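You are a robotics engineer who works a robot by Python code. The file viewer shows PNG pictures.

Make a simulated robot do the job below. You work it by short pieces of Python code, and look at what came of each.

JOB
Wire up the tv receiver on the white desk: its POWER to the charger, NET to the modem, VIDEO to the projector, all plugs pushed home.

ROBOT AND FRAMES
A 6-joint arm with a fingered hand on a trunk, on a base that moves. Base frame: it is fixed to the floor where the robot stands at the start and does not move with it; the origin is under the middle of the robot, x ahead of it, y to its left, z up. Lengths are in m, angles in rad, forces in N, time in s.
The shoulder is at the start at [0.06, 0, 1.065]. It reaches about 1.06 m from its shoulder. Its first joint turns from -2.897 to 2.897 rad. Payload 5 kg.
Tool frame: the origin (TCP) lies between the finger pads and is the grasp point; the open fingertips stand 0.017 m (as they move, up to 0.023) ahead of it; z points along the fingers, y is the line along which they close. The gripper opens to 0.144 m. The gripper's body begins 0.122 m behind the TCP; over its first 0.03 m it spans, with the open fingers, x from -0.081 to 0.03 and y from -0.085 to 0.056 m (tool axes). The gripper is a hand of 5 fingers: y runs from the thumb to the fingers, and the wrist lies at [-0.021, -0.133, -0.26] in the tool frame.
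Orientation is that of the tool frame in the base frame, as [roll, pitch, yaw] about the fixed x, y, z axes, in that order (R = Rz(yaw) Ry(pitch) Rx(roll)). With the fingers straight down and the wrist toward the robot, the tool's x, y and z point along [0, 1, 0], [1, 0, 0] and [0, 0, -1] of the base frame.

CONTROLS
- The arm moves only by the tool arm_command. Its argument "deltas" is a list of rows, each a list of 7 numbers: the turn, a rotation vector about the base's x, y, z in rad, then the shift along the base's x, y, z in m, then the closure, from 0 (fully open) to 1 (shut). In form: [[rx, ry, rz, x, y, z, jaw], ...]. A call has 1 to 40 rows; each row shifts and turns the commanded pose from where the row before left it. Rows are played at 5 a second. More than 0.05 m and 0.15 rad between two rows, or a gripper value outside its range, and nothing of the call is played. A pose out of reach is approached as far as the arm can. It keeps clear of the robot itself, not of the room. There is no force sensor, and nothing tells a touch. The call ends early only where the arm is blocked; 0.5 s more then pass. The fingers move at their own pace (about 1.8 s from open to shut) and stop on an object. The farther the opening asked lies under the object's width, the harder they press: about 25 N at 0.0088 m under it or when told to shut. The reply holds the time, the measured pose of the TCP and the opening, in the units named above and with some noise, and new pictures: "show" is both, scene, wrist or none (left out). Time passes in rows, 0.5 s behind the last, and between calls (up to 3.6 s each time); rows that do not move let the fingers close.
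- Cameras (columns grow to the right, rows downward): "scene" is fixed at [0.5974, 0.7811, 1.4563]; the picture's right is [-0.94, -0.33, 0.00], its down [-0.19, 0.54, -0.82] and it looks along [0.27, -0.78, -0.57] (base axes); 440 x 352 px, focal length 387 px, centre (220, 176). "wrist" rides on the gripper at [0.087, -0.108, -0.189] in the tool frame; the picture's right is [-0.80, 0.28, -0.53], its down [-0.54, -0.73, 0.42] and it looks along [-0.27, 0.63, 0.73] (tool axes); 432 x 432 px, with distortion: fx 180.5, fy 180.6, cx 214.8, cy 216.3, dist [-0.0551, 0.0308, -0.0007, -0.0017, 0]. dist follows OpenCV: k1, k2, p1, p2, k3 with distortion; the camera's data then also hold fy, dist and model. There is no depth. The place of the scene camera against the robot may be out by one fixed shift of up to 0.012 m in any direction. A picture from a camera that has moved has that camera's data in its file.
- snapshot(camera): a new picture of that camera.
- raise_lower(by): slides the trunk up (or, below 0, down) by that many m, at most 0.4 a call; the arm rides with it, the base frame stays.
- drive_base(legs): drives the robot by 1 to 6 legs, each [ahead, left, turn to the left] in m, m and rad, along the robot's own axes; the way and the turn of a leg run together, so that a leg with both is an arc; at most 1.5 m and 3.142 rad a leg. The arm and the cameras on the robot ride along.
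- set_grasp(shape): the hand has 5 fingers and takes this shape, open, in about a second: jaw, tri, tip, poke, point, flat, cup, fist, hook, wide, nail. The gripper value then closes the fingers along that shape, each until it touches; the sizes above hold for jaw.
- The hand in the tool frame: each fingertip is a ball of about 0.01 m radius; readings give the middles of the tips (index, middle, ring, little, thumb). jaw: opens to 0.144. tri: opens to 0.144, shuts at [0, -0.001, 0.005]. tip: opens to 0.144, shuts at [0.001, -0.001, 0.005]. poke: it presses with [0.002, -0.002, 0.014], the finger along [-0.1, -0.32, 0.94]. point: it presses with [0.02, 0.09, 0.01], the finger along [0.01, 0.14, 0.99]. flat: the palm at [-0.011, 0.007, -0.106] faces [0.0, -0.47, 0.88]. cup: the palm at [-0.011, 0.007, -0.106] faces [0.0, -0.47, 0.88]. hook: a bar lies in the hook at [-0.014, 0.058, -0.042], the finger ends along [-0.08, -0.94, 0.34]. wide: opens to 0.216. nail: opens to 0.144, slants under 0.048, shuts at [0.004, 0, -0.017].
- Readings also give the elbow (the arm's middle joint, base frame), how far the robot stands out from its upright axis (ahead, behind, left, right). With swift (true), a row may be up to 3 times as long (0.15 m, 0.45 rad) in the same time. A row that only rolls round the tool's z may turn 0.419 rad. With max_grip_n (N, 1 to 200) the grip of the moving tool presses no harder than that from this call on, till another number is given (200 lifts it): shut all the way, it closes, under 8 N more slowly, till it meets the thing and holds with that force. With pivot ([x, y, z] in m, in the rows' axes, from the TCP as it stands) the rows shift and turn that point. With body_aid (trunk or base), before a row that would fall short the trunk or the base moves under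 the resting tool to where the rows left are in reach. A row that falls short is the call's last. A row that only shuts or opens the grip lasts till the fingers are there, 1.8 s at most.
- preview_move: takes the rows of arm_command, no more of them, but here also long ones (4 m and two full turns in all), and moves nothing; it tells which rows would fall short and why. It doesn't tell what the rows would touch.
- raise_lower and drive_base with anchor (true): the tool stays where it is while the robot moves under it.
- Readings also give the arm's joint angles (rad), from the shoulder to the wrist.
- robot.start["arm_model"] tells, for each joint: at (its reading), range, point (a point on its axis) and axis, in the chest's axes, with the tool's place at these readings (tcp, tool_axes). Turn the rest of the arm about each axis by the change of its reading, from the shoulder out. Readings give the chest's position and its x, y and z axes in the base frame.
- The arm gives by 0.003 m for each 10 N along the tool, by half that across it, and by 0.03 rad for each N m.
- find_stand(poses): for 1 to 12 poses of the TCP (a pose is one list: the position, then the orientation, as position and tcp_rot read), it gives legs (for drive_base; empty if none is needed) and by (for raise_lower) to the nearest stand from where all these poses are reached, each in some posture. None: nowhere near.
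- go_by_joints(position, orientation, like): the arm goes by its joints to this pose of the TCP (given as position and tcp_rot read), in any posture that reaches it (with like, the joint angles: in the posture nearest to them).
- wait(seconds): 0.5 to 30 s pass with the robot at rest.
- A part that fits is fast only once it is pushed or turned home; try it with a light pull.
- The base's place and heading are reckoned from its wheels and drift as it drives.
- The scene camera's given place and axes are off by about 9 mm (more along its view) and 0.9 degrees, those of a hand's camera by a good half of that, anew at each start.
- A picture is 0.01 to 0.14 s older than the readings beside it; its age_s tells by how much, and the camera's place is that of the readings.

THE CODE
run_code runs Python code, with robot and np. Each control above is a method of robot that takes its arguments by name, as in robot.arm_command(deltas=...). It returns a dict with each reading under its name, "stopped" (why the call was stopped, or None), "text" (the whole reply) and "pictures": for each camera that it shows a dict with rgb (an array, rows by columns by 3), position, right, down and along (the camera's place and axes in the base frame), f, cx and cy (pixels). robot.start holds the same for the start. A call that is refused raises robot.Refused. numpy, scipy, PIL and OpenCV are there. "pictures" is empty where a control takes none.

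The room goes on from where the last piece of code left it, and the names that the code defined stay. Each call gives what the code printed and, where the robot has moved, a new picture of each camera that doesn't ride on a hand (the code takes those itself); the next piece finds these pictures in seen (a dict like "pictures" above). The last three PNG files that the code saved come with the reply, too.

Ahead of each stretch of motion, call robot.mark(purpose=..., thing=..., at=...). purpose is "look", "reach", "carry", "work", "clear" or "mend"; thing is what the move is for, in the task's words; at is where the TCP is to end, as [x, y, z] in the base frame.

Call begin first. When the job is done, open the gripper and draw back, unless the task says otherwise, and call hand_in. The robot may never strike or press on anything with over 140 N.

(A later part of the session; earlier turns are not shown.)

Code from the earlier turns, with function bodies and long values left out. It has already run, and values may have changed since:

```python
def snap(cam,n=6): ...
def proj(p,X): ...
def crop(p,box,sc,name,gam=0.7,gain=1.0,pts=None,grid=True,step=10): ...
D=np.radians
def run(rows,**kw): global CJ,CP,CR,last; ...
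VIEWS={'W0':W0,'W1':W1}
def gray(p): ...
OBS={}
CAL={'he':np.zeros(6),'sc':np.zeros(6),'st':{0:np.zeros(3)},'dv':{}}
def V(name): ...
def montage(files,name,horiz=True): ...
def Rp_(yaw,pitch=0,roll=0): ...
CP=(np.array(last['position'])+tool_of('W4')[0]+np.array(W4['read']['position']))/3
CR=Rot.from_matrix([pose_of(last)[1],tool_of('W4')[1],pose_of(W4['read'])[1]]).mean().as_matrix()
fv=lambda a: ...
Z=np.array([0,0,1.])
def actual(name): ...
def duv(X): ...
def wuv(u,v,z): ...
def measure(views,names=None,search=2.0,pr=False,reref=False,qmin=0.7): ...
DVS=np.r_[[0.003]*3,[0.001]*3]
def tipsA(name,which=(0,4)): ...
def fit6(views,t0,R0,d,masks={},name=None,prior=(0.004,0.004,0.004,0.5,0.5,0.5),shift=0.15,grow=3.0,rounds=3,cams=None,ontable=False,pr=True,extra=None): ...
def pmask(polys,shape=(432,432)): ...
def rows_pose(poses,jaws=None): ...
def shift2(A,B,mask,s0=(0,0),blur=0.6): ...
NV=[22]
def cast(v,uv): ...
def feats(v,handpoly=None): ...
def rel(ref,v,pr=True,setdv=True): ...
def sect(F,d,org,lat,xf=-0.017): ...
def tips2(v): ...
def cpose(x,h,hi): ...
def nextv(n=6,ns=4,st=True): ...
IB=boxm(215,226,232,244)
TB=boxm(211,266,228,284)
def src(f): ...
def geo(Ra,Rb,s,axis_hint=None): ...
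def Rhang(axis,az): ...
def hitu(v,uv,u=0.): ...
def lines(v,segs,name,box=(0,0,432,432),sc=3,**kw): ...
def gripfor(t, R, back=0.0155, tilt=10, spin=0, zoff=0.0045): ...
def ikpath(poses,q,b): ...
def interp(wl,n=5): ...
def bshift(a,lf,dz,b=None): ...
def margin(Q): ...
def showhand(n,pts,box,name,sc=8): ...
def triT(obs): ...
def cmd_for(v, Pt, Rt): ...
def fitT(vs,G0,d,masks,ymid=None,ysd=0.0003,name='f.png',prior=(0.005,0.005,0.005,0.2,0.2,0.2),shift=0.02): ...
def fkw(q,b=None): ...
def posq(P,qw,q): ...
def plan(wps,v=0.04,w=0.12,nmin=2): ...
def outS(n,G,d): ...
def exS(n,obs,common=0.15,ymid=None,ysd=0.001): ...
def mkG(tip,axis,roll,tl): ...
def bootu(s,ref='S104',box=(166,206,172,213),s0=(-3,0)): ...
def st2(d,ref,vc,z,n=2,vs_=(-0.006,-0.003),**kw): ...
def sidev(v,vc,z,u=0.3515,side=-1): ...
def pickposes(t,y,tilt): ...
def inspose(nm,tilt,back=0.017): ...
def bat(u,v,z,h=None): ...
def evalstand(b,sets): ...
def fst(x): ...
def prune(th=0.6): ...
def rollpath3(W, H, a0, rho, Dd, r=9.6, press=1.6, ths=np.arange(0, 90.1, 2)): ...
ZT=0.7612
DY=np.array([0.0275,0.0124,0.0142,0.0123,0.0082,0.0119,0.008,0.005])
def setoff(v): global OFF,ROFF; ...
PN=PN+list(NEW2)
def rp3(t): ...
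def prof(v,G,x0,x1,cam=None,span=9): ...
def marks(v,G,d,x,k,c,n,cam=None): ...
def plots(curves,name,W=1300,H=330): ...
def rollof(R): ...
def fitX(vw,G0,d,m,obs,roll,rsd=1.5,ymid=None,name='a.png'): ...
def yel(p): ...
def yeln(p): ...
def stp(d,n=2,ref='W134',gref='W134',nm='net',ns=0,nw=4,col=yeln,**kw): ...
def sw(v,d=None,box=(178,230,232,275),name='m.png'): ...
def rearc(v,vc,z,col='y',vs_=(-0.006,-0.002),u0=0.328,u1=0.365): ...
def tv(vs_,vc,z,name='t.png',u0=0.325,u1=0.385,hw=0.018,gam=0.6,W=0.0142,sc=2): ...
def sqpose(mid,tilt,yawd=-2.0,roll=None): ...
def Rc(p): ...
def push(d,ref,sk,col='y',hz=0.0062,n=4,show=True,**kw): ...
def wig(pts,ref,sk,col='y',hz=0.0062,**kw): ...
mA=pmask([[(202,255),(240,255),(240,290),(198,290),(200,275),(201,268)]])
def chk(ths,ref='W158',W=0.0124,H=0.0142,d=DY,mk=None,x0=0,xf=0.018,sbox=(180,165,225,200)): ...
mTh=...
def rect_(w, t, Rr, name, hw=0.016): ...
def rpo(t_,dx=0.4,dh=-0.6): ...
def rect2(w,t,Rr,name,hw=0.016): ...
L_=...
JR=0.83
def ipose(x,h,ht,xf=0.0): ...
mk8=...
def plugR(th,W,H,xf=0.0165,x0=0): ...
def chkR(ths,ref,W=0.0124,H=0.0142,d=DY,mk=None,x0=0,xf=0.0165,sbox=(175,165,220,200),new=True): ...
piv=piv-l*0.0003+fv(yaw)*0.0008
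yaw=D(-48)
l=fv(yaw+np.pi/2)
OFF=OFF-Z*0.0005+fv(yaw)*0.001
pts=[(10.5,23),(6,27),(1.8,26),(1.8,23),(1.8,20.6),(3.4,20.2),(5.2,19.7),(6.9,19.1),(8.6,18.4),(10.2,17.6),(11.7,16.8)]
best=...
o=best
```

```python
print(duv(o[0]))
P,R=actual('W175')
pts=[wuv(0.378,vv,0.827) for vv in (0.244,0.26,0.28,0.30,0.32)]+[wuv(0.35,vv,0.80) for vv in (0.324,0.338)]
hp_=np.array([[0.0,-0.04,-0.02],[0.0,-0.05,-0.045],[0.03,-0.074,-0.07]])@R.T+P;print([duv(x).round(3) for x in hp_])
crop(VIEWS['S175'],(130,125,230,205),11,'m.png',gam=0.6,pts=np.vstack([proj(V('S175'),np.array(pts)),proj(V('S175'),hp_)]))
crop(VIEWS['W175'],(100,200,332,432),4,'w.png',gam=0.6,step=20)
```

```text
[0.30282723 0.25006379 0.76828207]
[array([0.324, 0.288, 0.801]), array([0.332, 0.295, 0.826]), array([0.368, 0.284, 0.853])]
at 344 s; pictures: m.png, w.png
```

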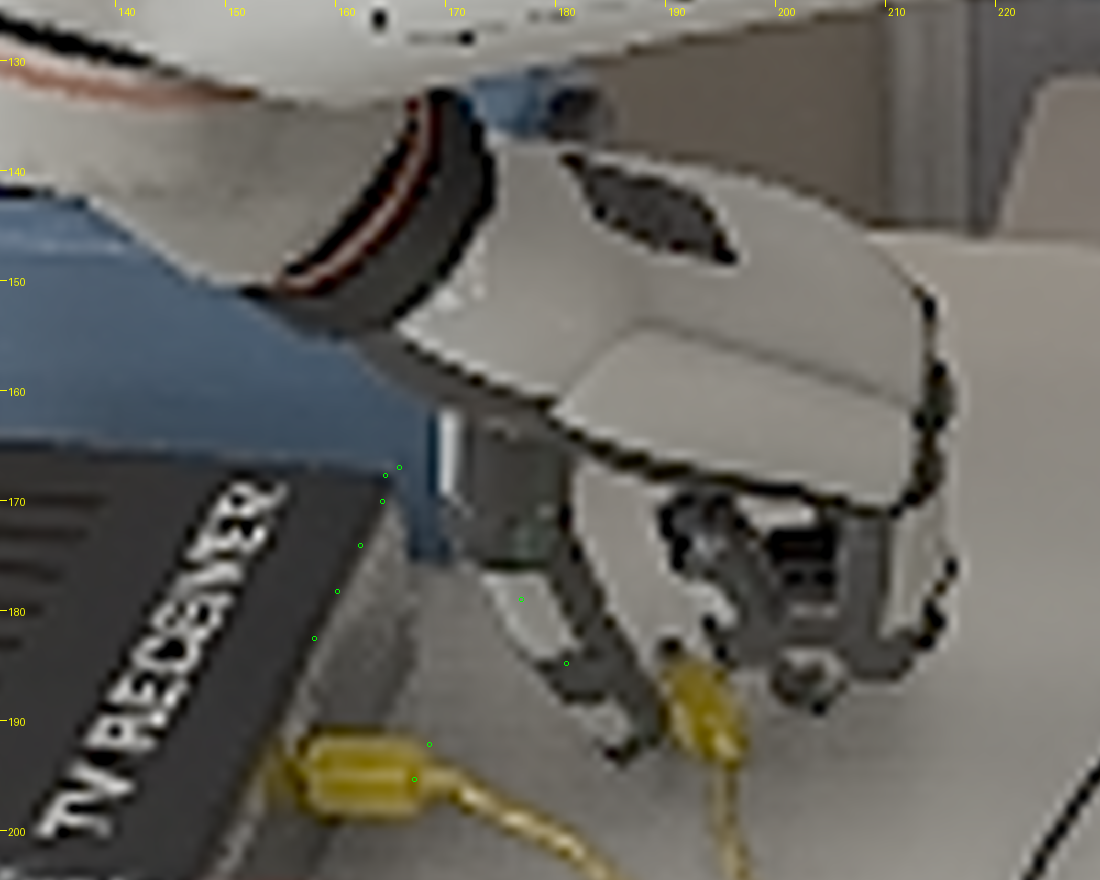

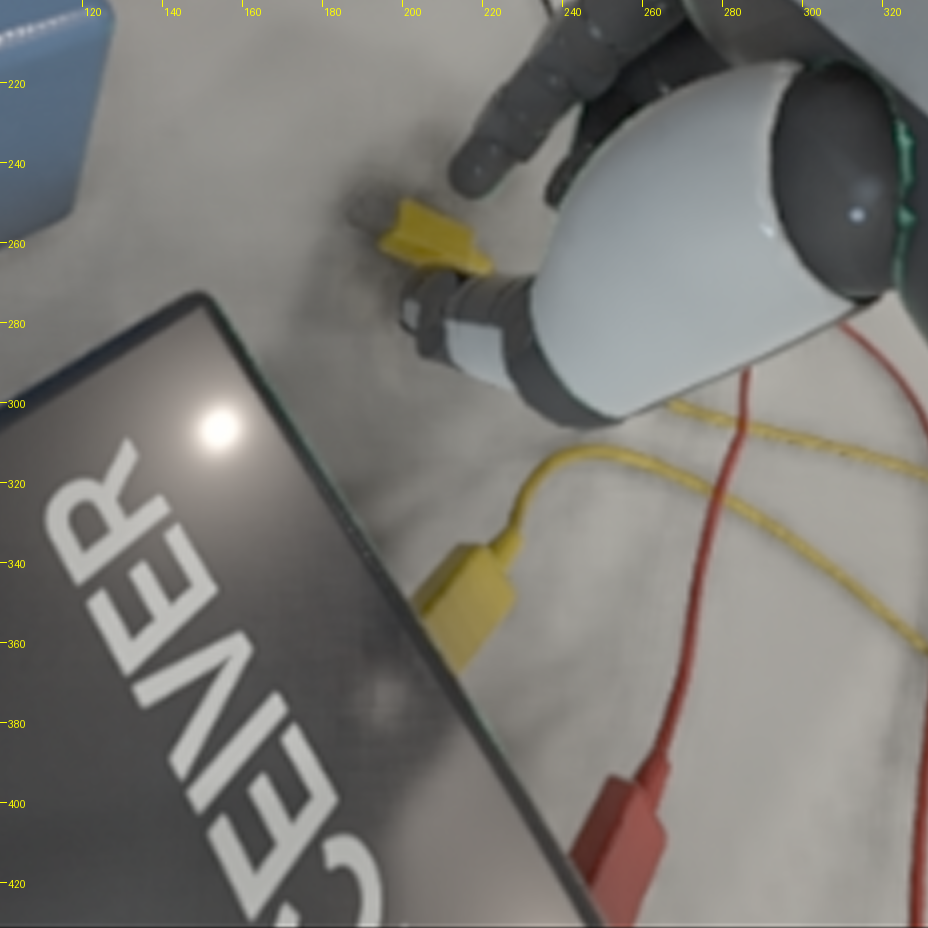

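```python
tA=o[0];yaw=D(-47);l=fv(yaw+np.pi/2);piv=tA-0.0175*fv(D(-45.1))+l*0.0055;piv[2]=ZT
JR=0.91;TI=np.array([0.001,0.0163,0.0058]);TT=np.array([0.0003,-0.0181,0.0042]);TILT=D(5)
Pg_,Rg_=cpose(2.3,30.5,28.7)
robot.mark(purpose='mend',thing='yellow plug still standing: set the thumb on it',at=list(Pg_))
rows=plan([(CP+Z*0.012-l*0.002,geo(CR,Rg_,0.4),0.83,0.01),(Pg_+Z*0.002,Rg_,JR,0.01),(Pg_,Rg_,JR,0.005)])
for i,r_ in enumerate(rows): r_[6]=0.83 if i<2 else JR
run(rows,max_grip_n=6)
v=nextv(12,8);CAL['dv'][v]=CAL['dv']['W155'].copy();setoff(v);print(tips2(v),((tipsA(v)-piv)@np.c_[fv(yaw),l,Z]*1000).round(1).tolist())
o=fit6([v],tA,Rp_(yaw),DY,masks={v:mA},name='f.png',ontable=True,shift=0.02,prior=(0.003,0.003,0.003,0.005,0.005,0.05))
print(sect(o,DY,piv,l).tolist(),((o[0]-piv)@fv(yaw)*1000).round(1),'thumb',shift2(gray(VIEWS['W130']),gray(VIEWS[v]),TB)[0],'idx',shift2(gray(VIEWS['W130']),gray(VIEWS[v]),IB)[0])
```

```text
t 345.7 stop None pos [ 0.9548 -0.0238  0.7943] err mm [-0.2  0.9  0. ] rot err [ 0.0002  0.0011 -0.0037] open 0.0181
  idx [0.0011, 0.0182, 0.0047] thumb [0.0002, -0.0182, 0.0043] q [0.168, 0.688, 0.0, 1.218, -1.169, 2.066, 1.782] chest [0.3078, 0.077, 0.9041]
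OFF [ 0.9 -5.4  1.5] [ 0.0005  0.     -0.0103]
[[0.6, -32.8, 28.7], [-0.2, 1.5, 30.6]] [[0.6, -34.7, 29.8], [-0.3, 1.6, 30.5]]
front [ 0.9781 -0.0348  0.7683] roll 0.0 pitch-up -0.0 yaw -46.4 shifts [[-0.0, -0.0]] cost 48.5 sd mm [0.22 0.23 0.21] deg [0.3 0.3 1. ]
[[-10.8, -0.0], [1.6, -0.0], [1.6, 14.2], [-10.8, 14.2]] 17.3 thumb [ 0.17 -0.08] idx [ 0.61 -0.45]
at 346 s; pictures: scene, f.png
```

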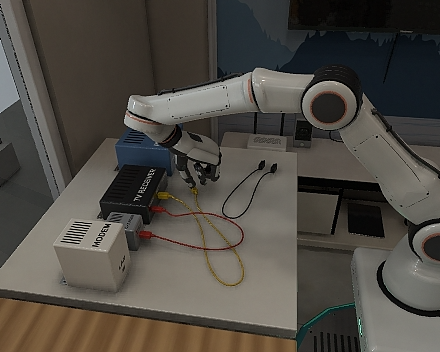

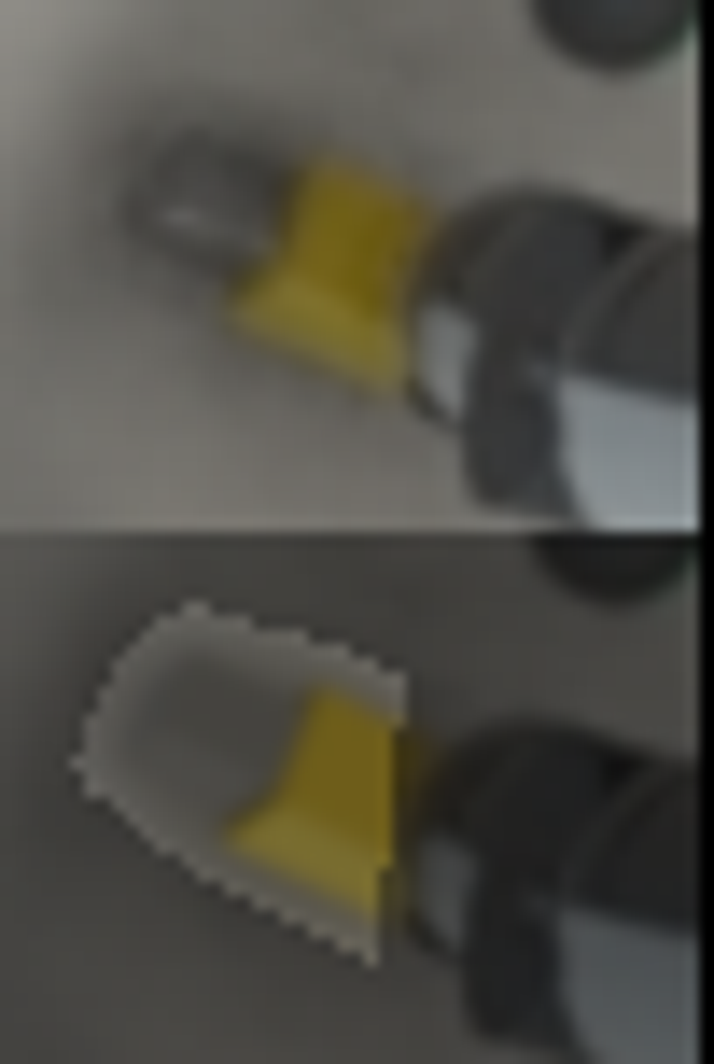

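```python
p_=snap('wrist',10);print('thumb',shift2(gray(VIEWS['W130']),gray(p_),TB)[0],'idx',shift2(gray(VIEWS['W130']),gray(p_),IB)[0])
```

```text
thumb [ 0.17 -0.08] idx [ 0.61 -0.45]
at 346 s; pictures: none, as the robot has not moved
```

```python
TI=np.array([0.001,0.0176,0.0056]);TT=np.array([0.0003,-0.0186,0.0042]);piv=piv+l*0.0013
pts=[(2.3,26.5,24.7),(2.3,23.8,22),(2.3,21.9,20.1),(3.4,21.7,19.7),(5.0,21.4,19),(6.9,21.0,18),(9.0,20.4,16.8),(10.8,19.7,15.6)]
robot.mark(purpose='work',thing='roll the yellow plug onto its flat side',at=list(cpose(17,12.5,12)[0]))
run(rows_pose([cpose(*a) for a in pts],[JR]*len(pts)))
v,o=chk((45,),ref='W176',mk=mTh,xf=0.0175,sbox=(175,165,220,200))
print(((tipsA(v)-piv)@np.c_[fv(yaw),l,Z]*1000).round(1).tolist())
```

```text
t 347.8 stop None pos [ 0.9631 -0.0164  0.7818] err mm [ 0.8  1.8 -0.3] rot err [-0.0033 -0.0032 -0.0033] open 0.0118
  idx [0.0011, 0.0167, 0.0059] thumb [0.0002, -0.0182, 0.0043] q [0.171, 0.67, 0.0, 1.258, -1.072, 1.951, 1.864] chest [0.3077, 0.077, 0.904]
[[2.3, -24.8, 14.5], [1.6, 11.2, 18.7]] thumb px [-0.07 -0.48] idx [-0.84  1.16]
front [ 0.9765 -0.0361  0.7675] roll -91.7 pitch-up 0.1 yaw -49.0 shifts [[-0.0, 0.0]] cost 113.0 sd mm [0.34 0.22 0.39] deg [1.9 1.3 1.4]
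    45 [[-14.0, 12.7], [-14.4, 0.3], [-0.2, -0.1], [0.1, 12.3]] 17.1
[[2.4, -23.9, 14.3], [1.5, 10.8, 18.6]]
at 348 s; pictures: scene, f.png, m.png
```

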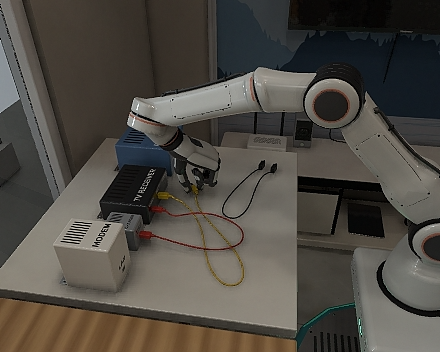

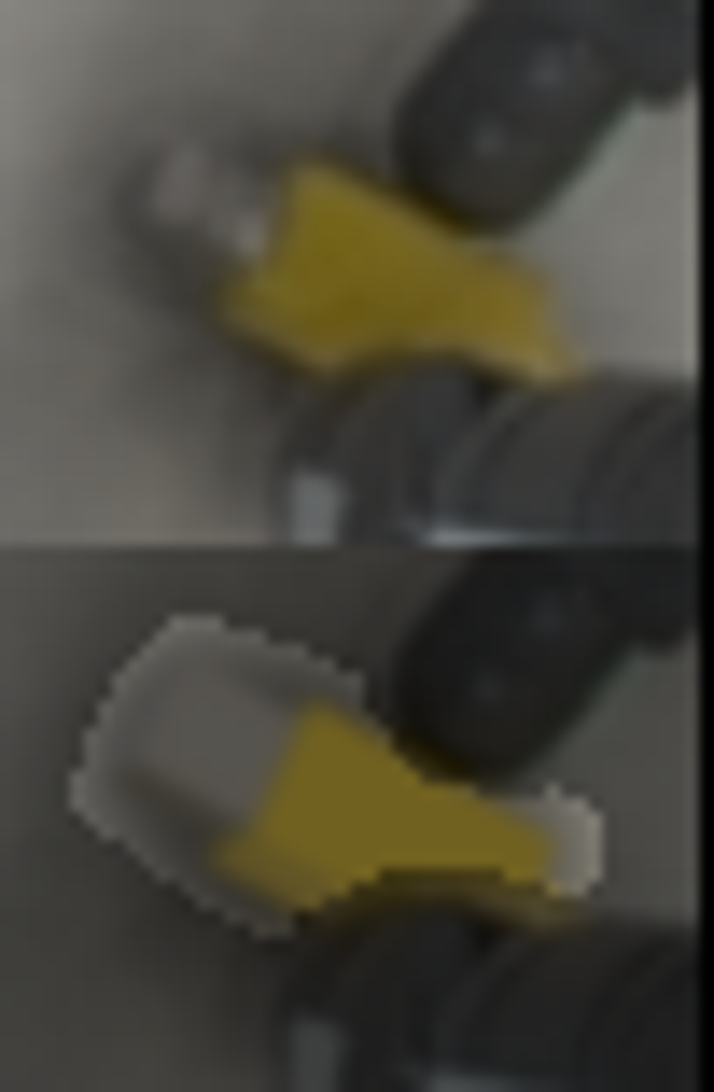

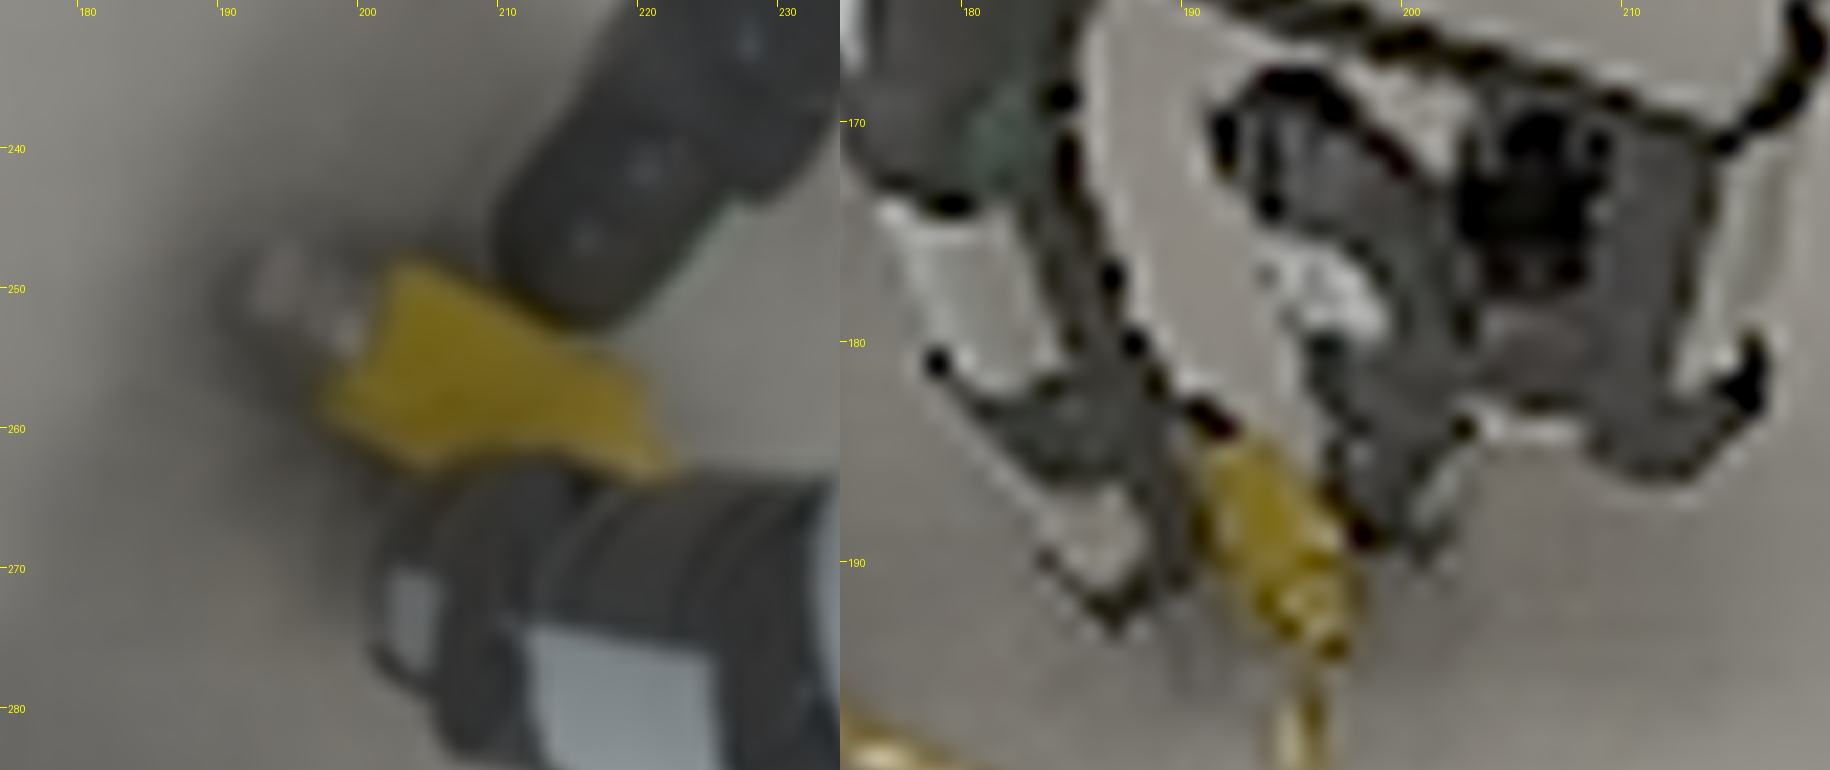

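```python
o=fit6(['W177'],piv+fv(yaw)*0.0172-l*0.007+Z*0.0071,Rp_(yaw),DY,masks={'W177':mTh},ontable=True,shift=0.02,prior=(0.005,0.005,0.005,0.003,0.003,0.1))
print(sect(o,DY,piv,l).tolist(),((o[0]-piv)@fv(yaw)*1000).round(1))
tA=o[0];piv=tA-0.016*fv(yaw)+l*0.0062;piv[2]=ZT
JR=0.82;TI=np.array([0.0006,0.0238,0.0062]);TT=np.array([0.0,-0.0247,0.0047])
setoff('W177');OFF=OFF+Z*0.0007
Pg_,Rg_=cpose(13.5,14.0,15)
robot.mark(purpose='mend',thing='yellow plug still standing: set the thumb beside it',at=list(Pg_))
run(rows_pose([cpose(15,17.5,15.5),cpose(14,15.2,15.2),(Pg_,Rg_)],[JR]*3),max_grip_n=8)
v=nextv(12,8);CAL['dv'][v]=CAL['dv']['W155'].copy();setoff(v);print(tips2(v),((tipsA(v)-piv)@np.c_[fv(yaw),l,Z]*1000).round(1).tolist())
o=fit6([v],tA,Rp_(yaw),DY,masks={v:mk8},name='f.png',ontable=True,shift=0.02,prior=(0.003,0.003,0.003,0.005,0.005,0.05))
print(sect(o,DY,piv,l).tolist(),((o[0]-piv)@fv(yaw)*1000).round(1),'thumb',shift2(gray(VIEWS['W130']),gray(VIEWS[v]),TB,s0=(-1,4))[0])
crop(VIEWS[v],(175,230,235,285),14,'a.png');crop(VIEWS['S'+v[1:]],(175,165,220,200),22,'b.png',gam=0.6);montage(['a.png','b.png'],'m.png')
```

```text
front [ 0.9778 -0.0359  0.7683] roll -0.1 pitch-up 0.0 yaw -44.8 shifts [[-0.0, -0.0]] cost 82.7 sd mm [0.2  0.18 0.2 ] deg [0.2 0.2 0.7]
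[[-13.6, -0.0], [-1.2, -0.1], [-1.2, 14.1], [-13.6, 14.2]] 17.9
OFF [ 2.  -6.5  0.5] [-0.0015 -0.0038 -0.0126]
t 348.6 stop None pos [ 0.9612 -0.0197  0.7798] err mm [ 1.2  1.5 -0.1] rot err [-0.0006  0.0027 -0.003 ] open 0.0241
  idx [0.0012, 0.0226, 0.0063] thumb [-0.0008, -0.0235, 0.0036] q [0.145, 0.761, 0.0, 1.155, -1.239, 2.135, 1.756] chest [0.308, 0.077, 0.9041]
OFF [ 0.8 -5.2  1. ] [ 0.002   0.0004 -0.0091]
[[-0.9, -35.3, 14.8], [-1.8, 13.2, 13.8]] [[-0.3, -34.1, 14.7], [-2.7, 12.0, 14.9]]
front [ 0.9755 -0.0358  0.7683] roll -0.1 pitch-up 0.1 yaw -45.1 shifts [[0.0, 0.0]] cost 89.7 sd mm [0.18 0.18 0.2 ] deg [0.3 0.3 0.7]
[[-14.5, 0.0], [-2.2, -0.0], [-2.1, 14.2], [-14.5, 14.2]] 14.3 thumb [-0.47  4.46]
at 349 s; pictures: scene, f.png, m.png
```

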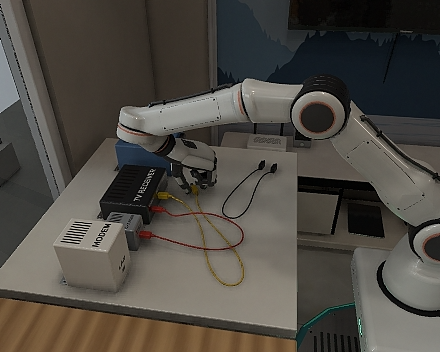

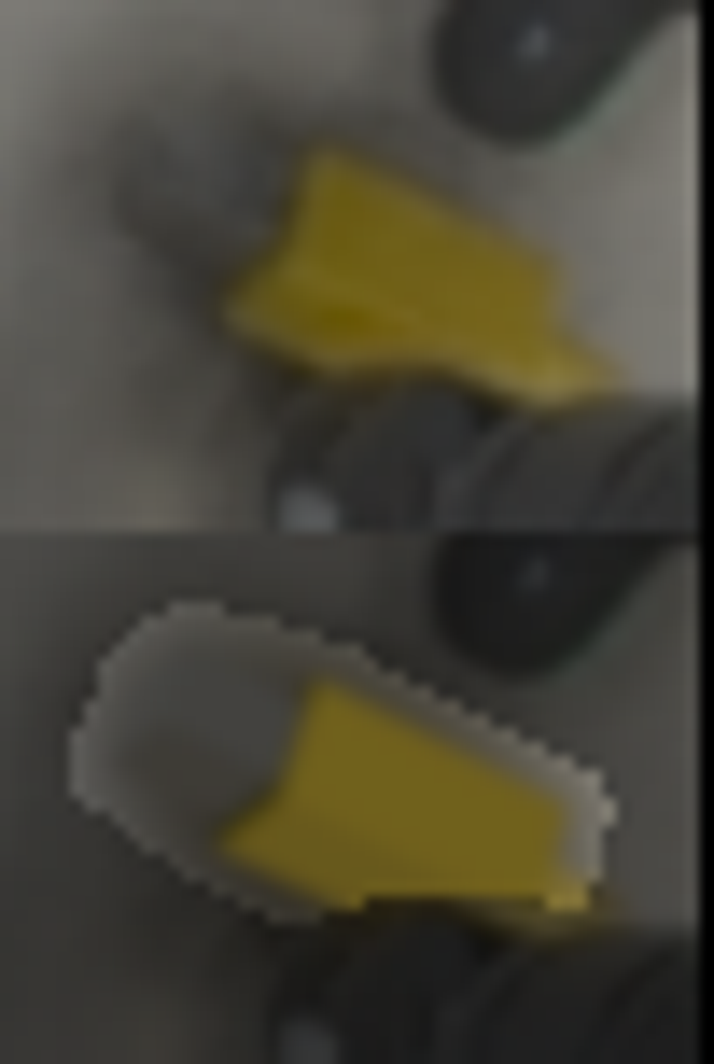

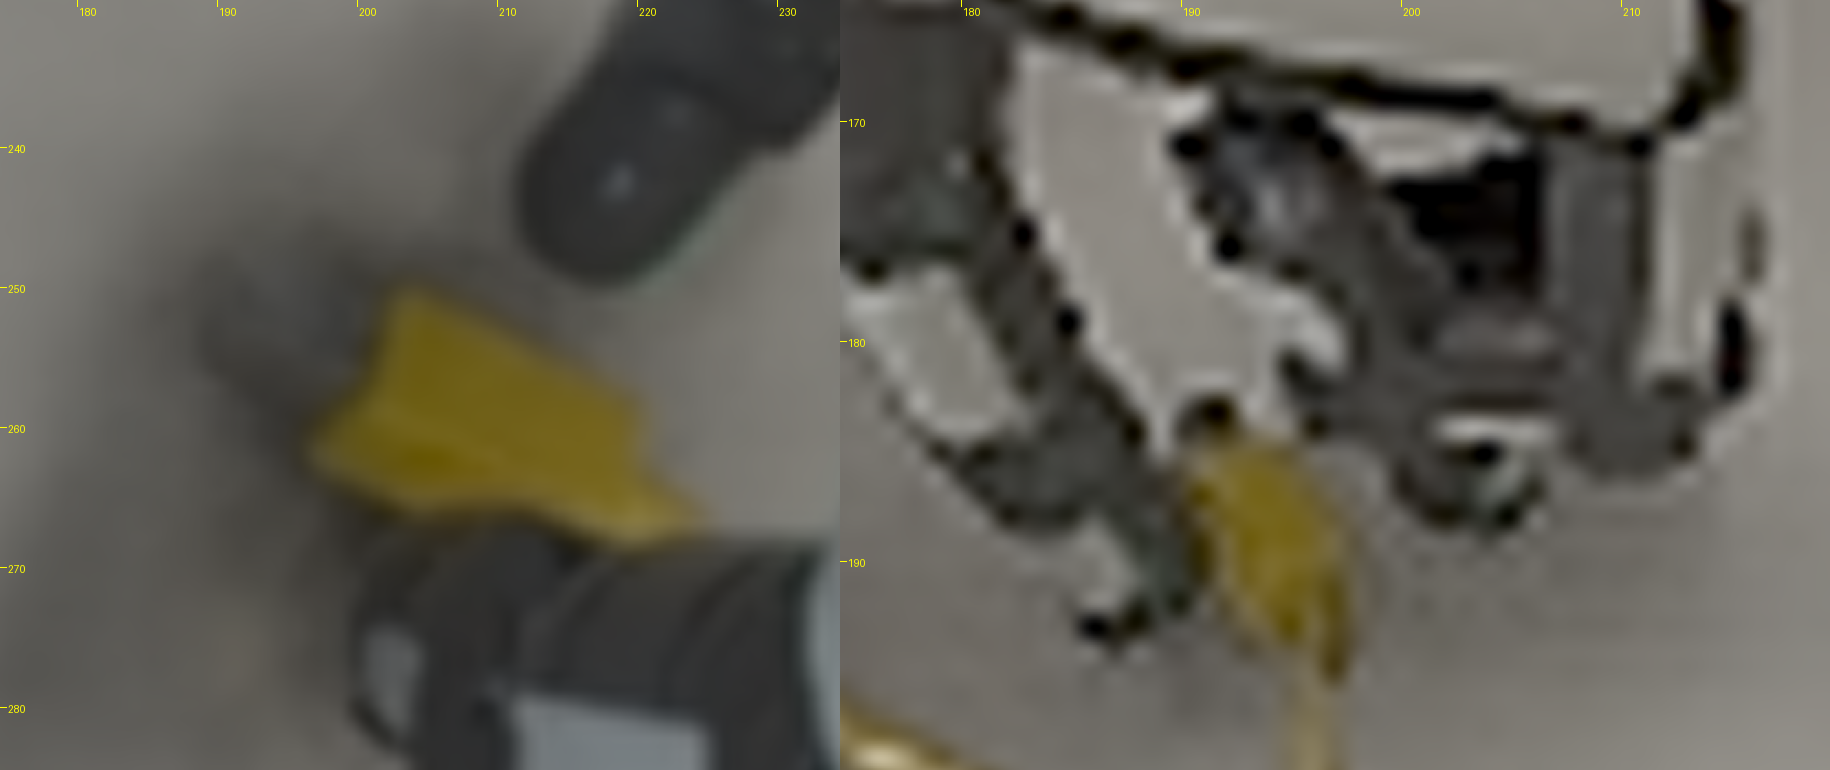

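```python
pts=[(11,13.4),(9,13.1),(7.3,13.2),(5.5,14.2),(3.7,15.4),(1.9,16.7),(0.1,18.0),(-1.7,19.2),(-3.5,20.3),(-5.2,21.2),(-6.5,21.8)]
poses=[cpose(x_,h_,h_+1) for x_,h_ in pts];poses=[(P-fv(yaw)*0.001,R) for P,R in poses]
robot.mark(purpose='work',thing='tip the yellow plug onto its flat side',at=list(poses[-1][0]))
run(rows_pose(poses,[JR]*len(poses)))
v=nextv(24,8);CAL['dv'][v]=CAL['dv']['W155'].copy();print(tips2(v),((tipsA(v)-piv)@np.c_[fv(yaw),l,Z]*1000).round(1).tolist())
crop(VIEWS[v],(175,230,235,285),14,'a.png');crop(VIEWS['S'+v[1:]],(180,165,225,200),22,'b.png',gam=0.6);montage(['a.png','b.png'],'m.png')
t_=piv+fv(yaw)*0.0143-l*0.022+Z*0.0065
rect2(v,t_,Rp_(D(-45)),'a.png');rect_(v,t_,Rp_(D(-45)),'b.png');rect2(*L_[3],'c.png');montage(['a.png','b.png','c.png'],'r.png')
```

```text
t 351.1 stop None pos [ 0.9469 -0.0335  0.7884] err mm [0.8 1.6 0.5] rot err [-0.0035  0.0021  0.0004] open 0.0241
  idx [0.0012, 0.0226, 0.0063] thumb [-0.0008, -0.0235, 0.0036] q [0.162, 0.705, 0.0, 1.229, -1.232, 2.098, 1.775] chest [0.3078, 0.077, 0.9041]
[[1.1, -54.3, 21.8], [0.2, -5.8, 20.5]] [[1.7, -53.1, 21.6], [-0.7, -6.9, 21.6]]
at 351 s; pictures: scene, m.png, r.png
```

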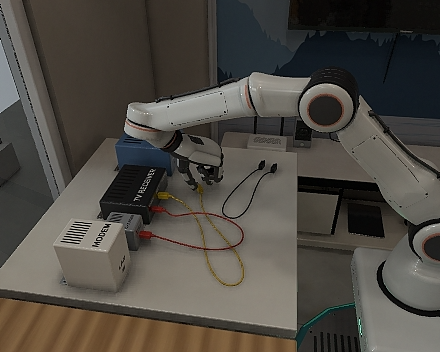

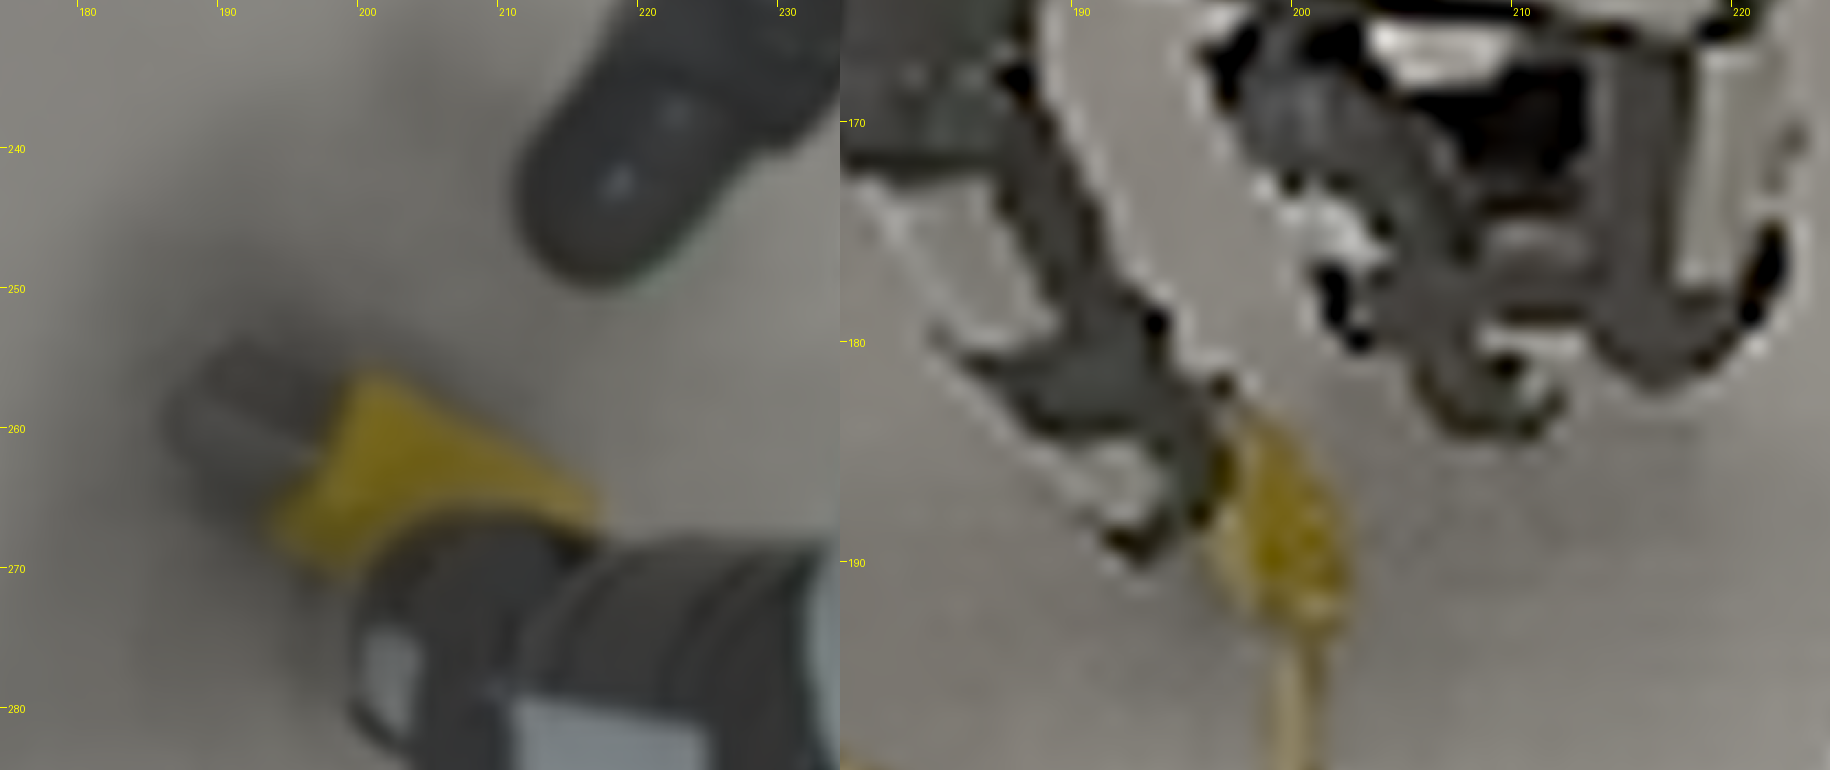

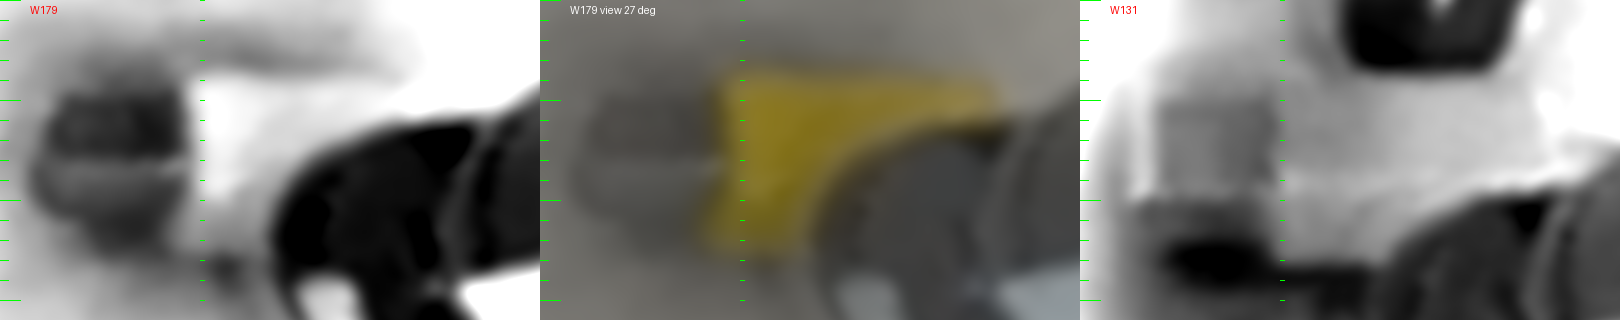

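```python
print(src(measure));print(src(cast));print(src(feats))
for w in ['W159','W168','W169','W171','W172','W175','W176','W177','W178','W179']:
    measure([w],names=PN,search=3.0);print(w,[k for k in OBS if w in OBS[k]])
crop(VIEWS['W179'],(0,200,332,432),4,'w.png',gam=0.6,step=20)
```

```text
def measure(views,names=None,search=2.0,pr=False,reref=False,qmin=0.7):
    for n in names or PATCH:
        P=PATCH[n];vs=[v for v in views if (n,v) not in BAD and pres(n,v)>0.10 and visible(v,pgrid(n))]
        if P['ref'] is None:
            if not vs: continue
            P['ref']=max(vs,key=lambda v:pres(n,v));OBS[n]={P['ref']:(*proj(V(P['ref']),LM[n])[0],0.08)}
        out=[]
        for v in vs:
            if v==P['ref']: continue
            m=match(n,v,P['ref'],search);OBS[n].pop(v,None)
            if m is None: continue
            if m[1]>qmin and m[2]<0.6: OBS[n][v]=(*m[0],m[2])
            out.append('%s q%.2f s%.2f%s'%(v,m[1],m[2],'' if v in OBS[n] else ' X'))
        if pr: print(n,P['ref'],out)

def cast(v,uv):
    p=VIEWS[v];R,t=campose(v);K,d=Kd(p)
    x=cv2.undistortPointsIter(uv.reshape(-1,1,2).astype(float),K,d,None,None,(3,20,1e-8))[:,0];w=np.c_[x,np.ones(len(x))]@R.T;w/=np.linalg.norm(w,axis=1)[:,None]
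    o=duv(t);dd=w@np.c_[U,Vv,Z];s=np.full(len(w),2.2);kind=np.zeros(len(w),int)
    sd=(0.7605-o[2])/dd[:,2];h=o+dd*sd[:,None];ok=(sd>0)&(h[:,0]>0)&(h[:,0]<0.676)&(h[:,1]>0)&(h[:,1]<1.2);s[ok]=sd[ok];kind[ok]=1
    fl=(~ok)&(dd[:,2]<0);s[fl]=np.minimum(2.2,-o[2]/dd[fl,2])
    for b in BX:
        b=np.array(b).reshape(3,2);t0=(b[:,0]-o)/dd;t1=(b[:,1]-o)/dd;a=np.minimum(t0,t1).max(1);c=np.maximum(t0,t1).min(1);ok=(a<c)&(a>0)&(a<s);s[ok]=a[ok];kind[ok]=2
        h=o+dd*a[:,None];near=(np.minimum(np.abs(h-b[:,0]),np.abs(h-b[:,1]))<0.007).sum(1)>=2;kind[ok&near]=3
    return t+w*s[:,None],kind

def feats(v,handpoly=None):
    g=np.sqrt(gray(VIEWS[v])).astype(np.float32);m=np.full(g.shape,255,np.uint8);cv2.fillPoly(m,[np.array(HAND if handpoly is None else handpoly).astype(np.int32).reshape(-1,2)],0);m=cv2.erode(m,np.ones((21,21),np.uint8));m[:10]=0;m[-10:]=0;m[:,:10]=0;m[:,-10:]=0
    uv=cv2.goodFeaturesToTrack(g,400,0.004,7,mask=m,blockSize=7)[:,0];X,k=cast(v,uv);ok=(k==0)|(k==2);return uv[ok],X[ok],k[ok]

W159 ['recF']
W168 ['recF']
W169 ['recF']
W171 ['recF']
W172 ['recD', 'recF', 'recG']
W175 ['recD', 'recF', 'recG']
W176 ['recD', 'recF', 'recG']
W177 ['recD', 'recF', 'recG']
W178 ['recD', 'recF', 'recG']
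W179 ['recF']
at 351 s; pictures: w.png
```

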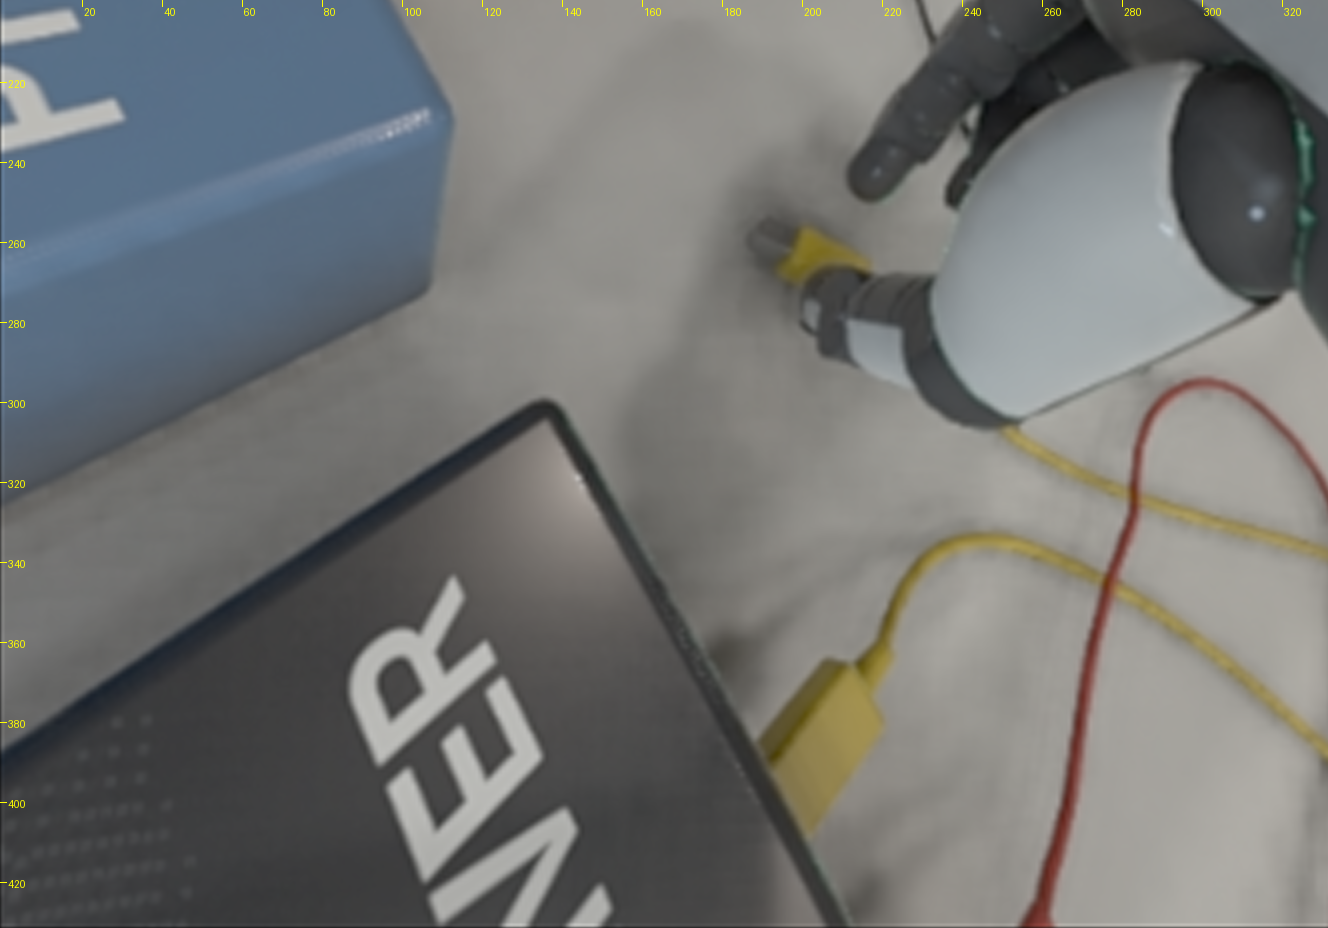

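```python
print(DVS)
import copy
def nearref(ref,name):
    VIEWS[name]=copy.copy(VIEWS[ref]);CAL['dv'][name]=CAL['dv'][ref].copy()
    uv,X,k=feats(ref);VIEWS[name]['feat']=uv[k==2];print(name,(k==2).sum())
nearref('W131','Wref')
dvs={}
for w in ['W130','W132','W158','W159','W160','W161','W163','W164','W166','W167','W168','W169','W170','W171','W172','W173','W174','W175','W176','W177','W178','W179']:
    try:
        old=CAL['dv'][w].copy();P0,_=actual(w);x=rel('Wref',w,pr=False);P1,_=actual(w);dvs[w]=x.copy();CAL['dv'][w]=old
        print(w,'shift of TCP (fwd,left,up)',((P1-P0)@np.c_[fv(yaw),l,Z]*1000).round(1),'dv',(x*1000).round(1))
    except Exception as e: print(w,'fail',e)
del VIEWS['Wref']['feat'];VIEWS['Wref']['feat']=feats('W131')[0][feats('W131')[2]==2]
```

```text
[0.003 0.003 0.003 0.001 0.001 0.001]
Wref 93
W130 shift of TCP (fwd,left,up) [ 0.1  0.1 -0.3] dv [-0.2 -2.7  0.7 -0.1  0.4  0.9]
W132 shift of TCP (fwd,left,up) [-0.2 -0.5  0.5] dv [-1.5  6.4 -0.   0.1 -0.1 -0.1]
W158 shift of TCP (fwd,left,up) [-0.3 -0.6 -2.1] dv [-1.   0.7 -1.7 -0.3  0.1 -1.4]
W159 shift of TCP (fwd,left,up) [ 0.3 -1.2 -0.3] dv [-4.1  1.2 -0.3 -0.2  0.   0.3]
W160 shift of TCP (fwd,left,up) [ 0.4 -0.5 -0.3] dv [-0.7  0.1 -0.4  0.1 -0.3  0.6]
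W161 shift of TCP (fwd,left,up) [ 0.  -0.4 -0.8] dv [-0. -0. -0.  0. -0. -0.]
W163 shift of TCP (fwd,left,up) [ 1.  -0.6 -1.3] dv [-3.7 -0.5 -1.3  0.5 -0.3 -0.6]
W164 shift of TCP (fwd,left,up) [ 1.7 -0.7 -0.7] dv [ 0.3 -2.2  2.5  0.4 -1.2  0.4]
W166 shift of TCP (fwd,left,up) [ 0.  -0.9 -2.3] dv [ 0.6 -4.2  1.3 -1.3 -0.4 -1. ]
W167 shift of TCP (fwd,left,up) [-0.4  0.2  0.3] dv [ 0.8  0.1 -0.4  0.1  0.5  1.1]
W168 shift of TCP (fwd,left,up) [ 0.3 -0.4 -0.4] dv [ 0.7 -0.6  1.6  0.1 -0.2  0.5]
W169 shift of TCP (fwd,left,up) [ 0.7  0.2 -1.4] dv [ 1.9 -7.   1.5 -0.5 -0.2  0.3]
W170 shift of TCP (fwd,left,up) [-0.1 -0.8 -0.3] dv [-0.3  1.3  0.4 -0.2 -0.1  0.3]
W171 shift of TCP (fwd,left,up) [ 0.7  0.1 -1.9] dv [ 3.3 -6.8  2.9 -0.6 -0.4 -0.2]
W172 shift of TCP (fwd,left,up) [ 0.3 -0.9 -1.3] dv [-0.5 -4.1 -0.6 -1.  -0.5  0. ]
W173 shift of TCP (fwd,left,up) [ 1.8 -0.5 -1.7] dv [ 1.7 -2.7  1.   0.6 -1.5 -0.4]
W174 shift of TCP (fwd,left,up) [ 0.4 -1.4 -0.7] dv [-1.2 -2.8  2.  -1.  -0.5  0.5]
W175 shift of TCP (fwd,left,up) [ 1.2 -0.4 -1.4] dv [-0.6 -2.5  3.1  0.2 -0.3 -0.3]
W176 shift of TCP (fwd,left,up) [ 1.2 -0.9 -1.1] dv [ 1.2 -4.4  1.3 -0.5 -1.3  0.3]
W177 shift of TCP (fwd,left,up) [-0.2 -0.7 -0.5] dv [-1.4 -2.9  2.1 -1.   0.5  0.6]
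W178 shift of TCP (fwd,left,up) [ 1.1 -0.5 -1.4] dv [ 0.3 -3.2  0.6  0.  -0.9 -0.2]
W179 shift of TCP (fwd,left,up) [-0.8 -1.  -0.6] dv [-0.7 -0.2 -2.  -1.   0.1  0.2]
at 351 s; pictures: none, as the robot has not moved
```

```python
mk9=pmask([[(199,272),(202,268),(208,265),(214,265.5),(219,267.5),(240,267),(240,290),(199,290)]])
o=fit6(['W179'],piv+fv(yaw)*0.015-l*0.022+Z*0.0071,Rp_(D(-45)),DY,masks={'W179':mk9},ontable=True,shift=0.02,prior=(0.005,0.005,0.005,0.003,0.003,0.1))
print(sect(o,DY,piv,l).tolist(),((o[0]-piv)@fv(yaw)*1000).round(1))
tA=o[0];yaw=D(-47.5);l=fv(yaw+np.pi/2);piv=tA-0.0175*o[1][:,0]+l*0.0062;piv[2]=ZT
JR=0.895;TI=np.array([0.001,0.0176,0.0058]);TT=np.array([0.0003,-0.0192,0.0042]);DH=6.4
setoff('W179');OFF=OFF+Z*0.0008
Pg_,Rg_=cpose(2,30,30-DH)
robot.mark(purpose='mend',thing='yellow plug still standing: set the thumb on it',at=list(Pg_))
rows=plan([(CP+Z*0.006,geo(CR,Rg_,0.5),0.82,0.005),(Pg_+Z*0.001,Rg_,JR,0.005),(Pg_,Rg_,JR,0.005)],w=0.06)
for i,r_ in enumerate(rows): r_[6]=0.82 if i<2 else JR
run(rows,max_grip_n=8)
v=nextv(16,8);CAL['dv'][v]=CAL['dv']['W155'].copy();setoff(v);print(tips2(v),((tipsA(v)-piv)@np.c_[fv(yaw),l,Z]*1000).round(1).tolist())
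o=fit6([v],tA,Rp_(yaw),DY,masks={v:mA},name='f.png',ontable=True,shift=0.02,prior=(0.003,0.003,0.003,0.005,0.005,0.05))
print(sect(o,DY,piv,l).tolist(),((o[0]-piv)@fv(yaw)*1000).round(1),'thumb',shift2(gray(VIEWS['W130']),gray(VIEWS[v]),TB)[0],'idx',shift2(gray(VIEWS['W130']),gray(VIEWS[v]),IB)[0])
crop(VIEWS[v],(175,230,235,285),14,'a.png');crop(VIEWS['S'+v[1:]],(180,165,225,200),22,'b.png',gam=0.6);montage(['a.png','b.png'],'m.png')
```

```text
front [ 0.9663 -0.0464  0.7683] roll 0.0 pitch-up 0.0 yaw -49.5 shifts [[0.0, 0.0]] cost 68.0 sd mm [0.2 0.2 0.2] deg [0.2 0.2 0.8]
[[-27.2, -0.0], [-14.8, -0.0], [-14.8, 14.2], [-27.2, 14.2]] 15.8
OFF [ 2.1 -5.9 -0.2] [-0.0026  0.0022 -0.006 ]
t 352.6 stop None pos [ 0.9443 -0.0322  0.7916] err mm [ 1.4  2.6 -0.5] rot err [-0.0035  0.004  -0.0025] open 0.016
  idx [0.0018, 0.0124, 0.0036] thumb [0.0007, -0.0129, 0.0023] q [0.215, 0.572, 0.0, 1.374, -0.995, 1.855, 1.892] chest [0.3077, 0.0769, 0.9041]
OFF [ 1.  -4.5  2.2] [-0.001   0.0042 -0.0104]
[[-1.0, -34.5, 25.2], [-1.7, 1.7, 31.6]] [[-0.4, -29.7, 28.1], [-1.5, -4.8, 32.6]]
front [ 0.9635 -0.0462  0.7683] roll 0.1 pitch-up -0.0 yaw -46.9 shifts [[-0.0, 0.0]] cost 66.3 sd mm [0.25 0.23 0.21] deg [0.3 0.3 1. ]
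[[-15.1, -0.0], [-2.7, 0.0], [-2.7, 14.2], [-15.1, 14.2]] 15.5 thumb [ 0.59 -2.46] idx [0.17 0.99]
at 353 s; pictures: scene, f.png, m.png
```

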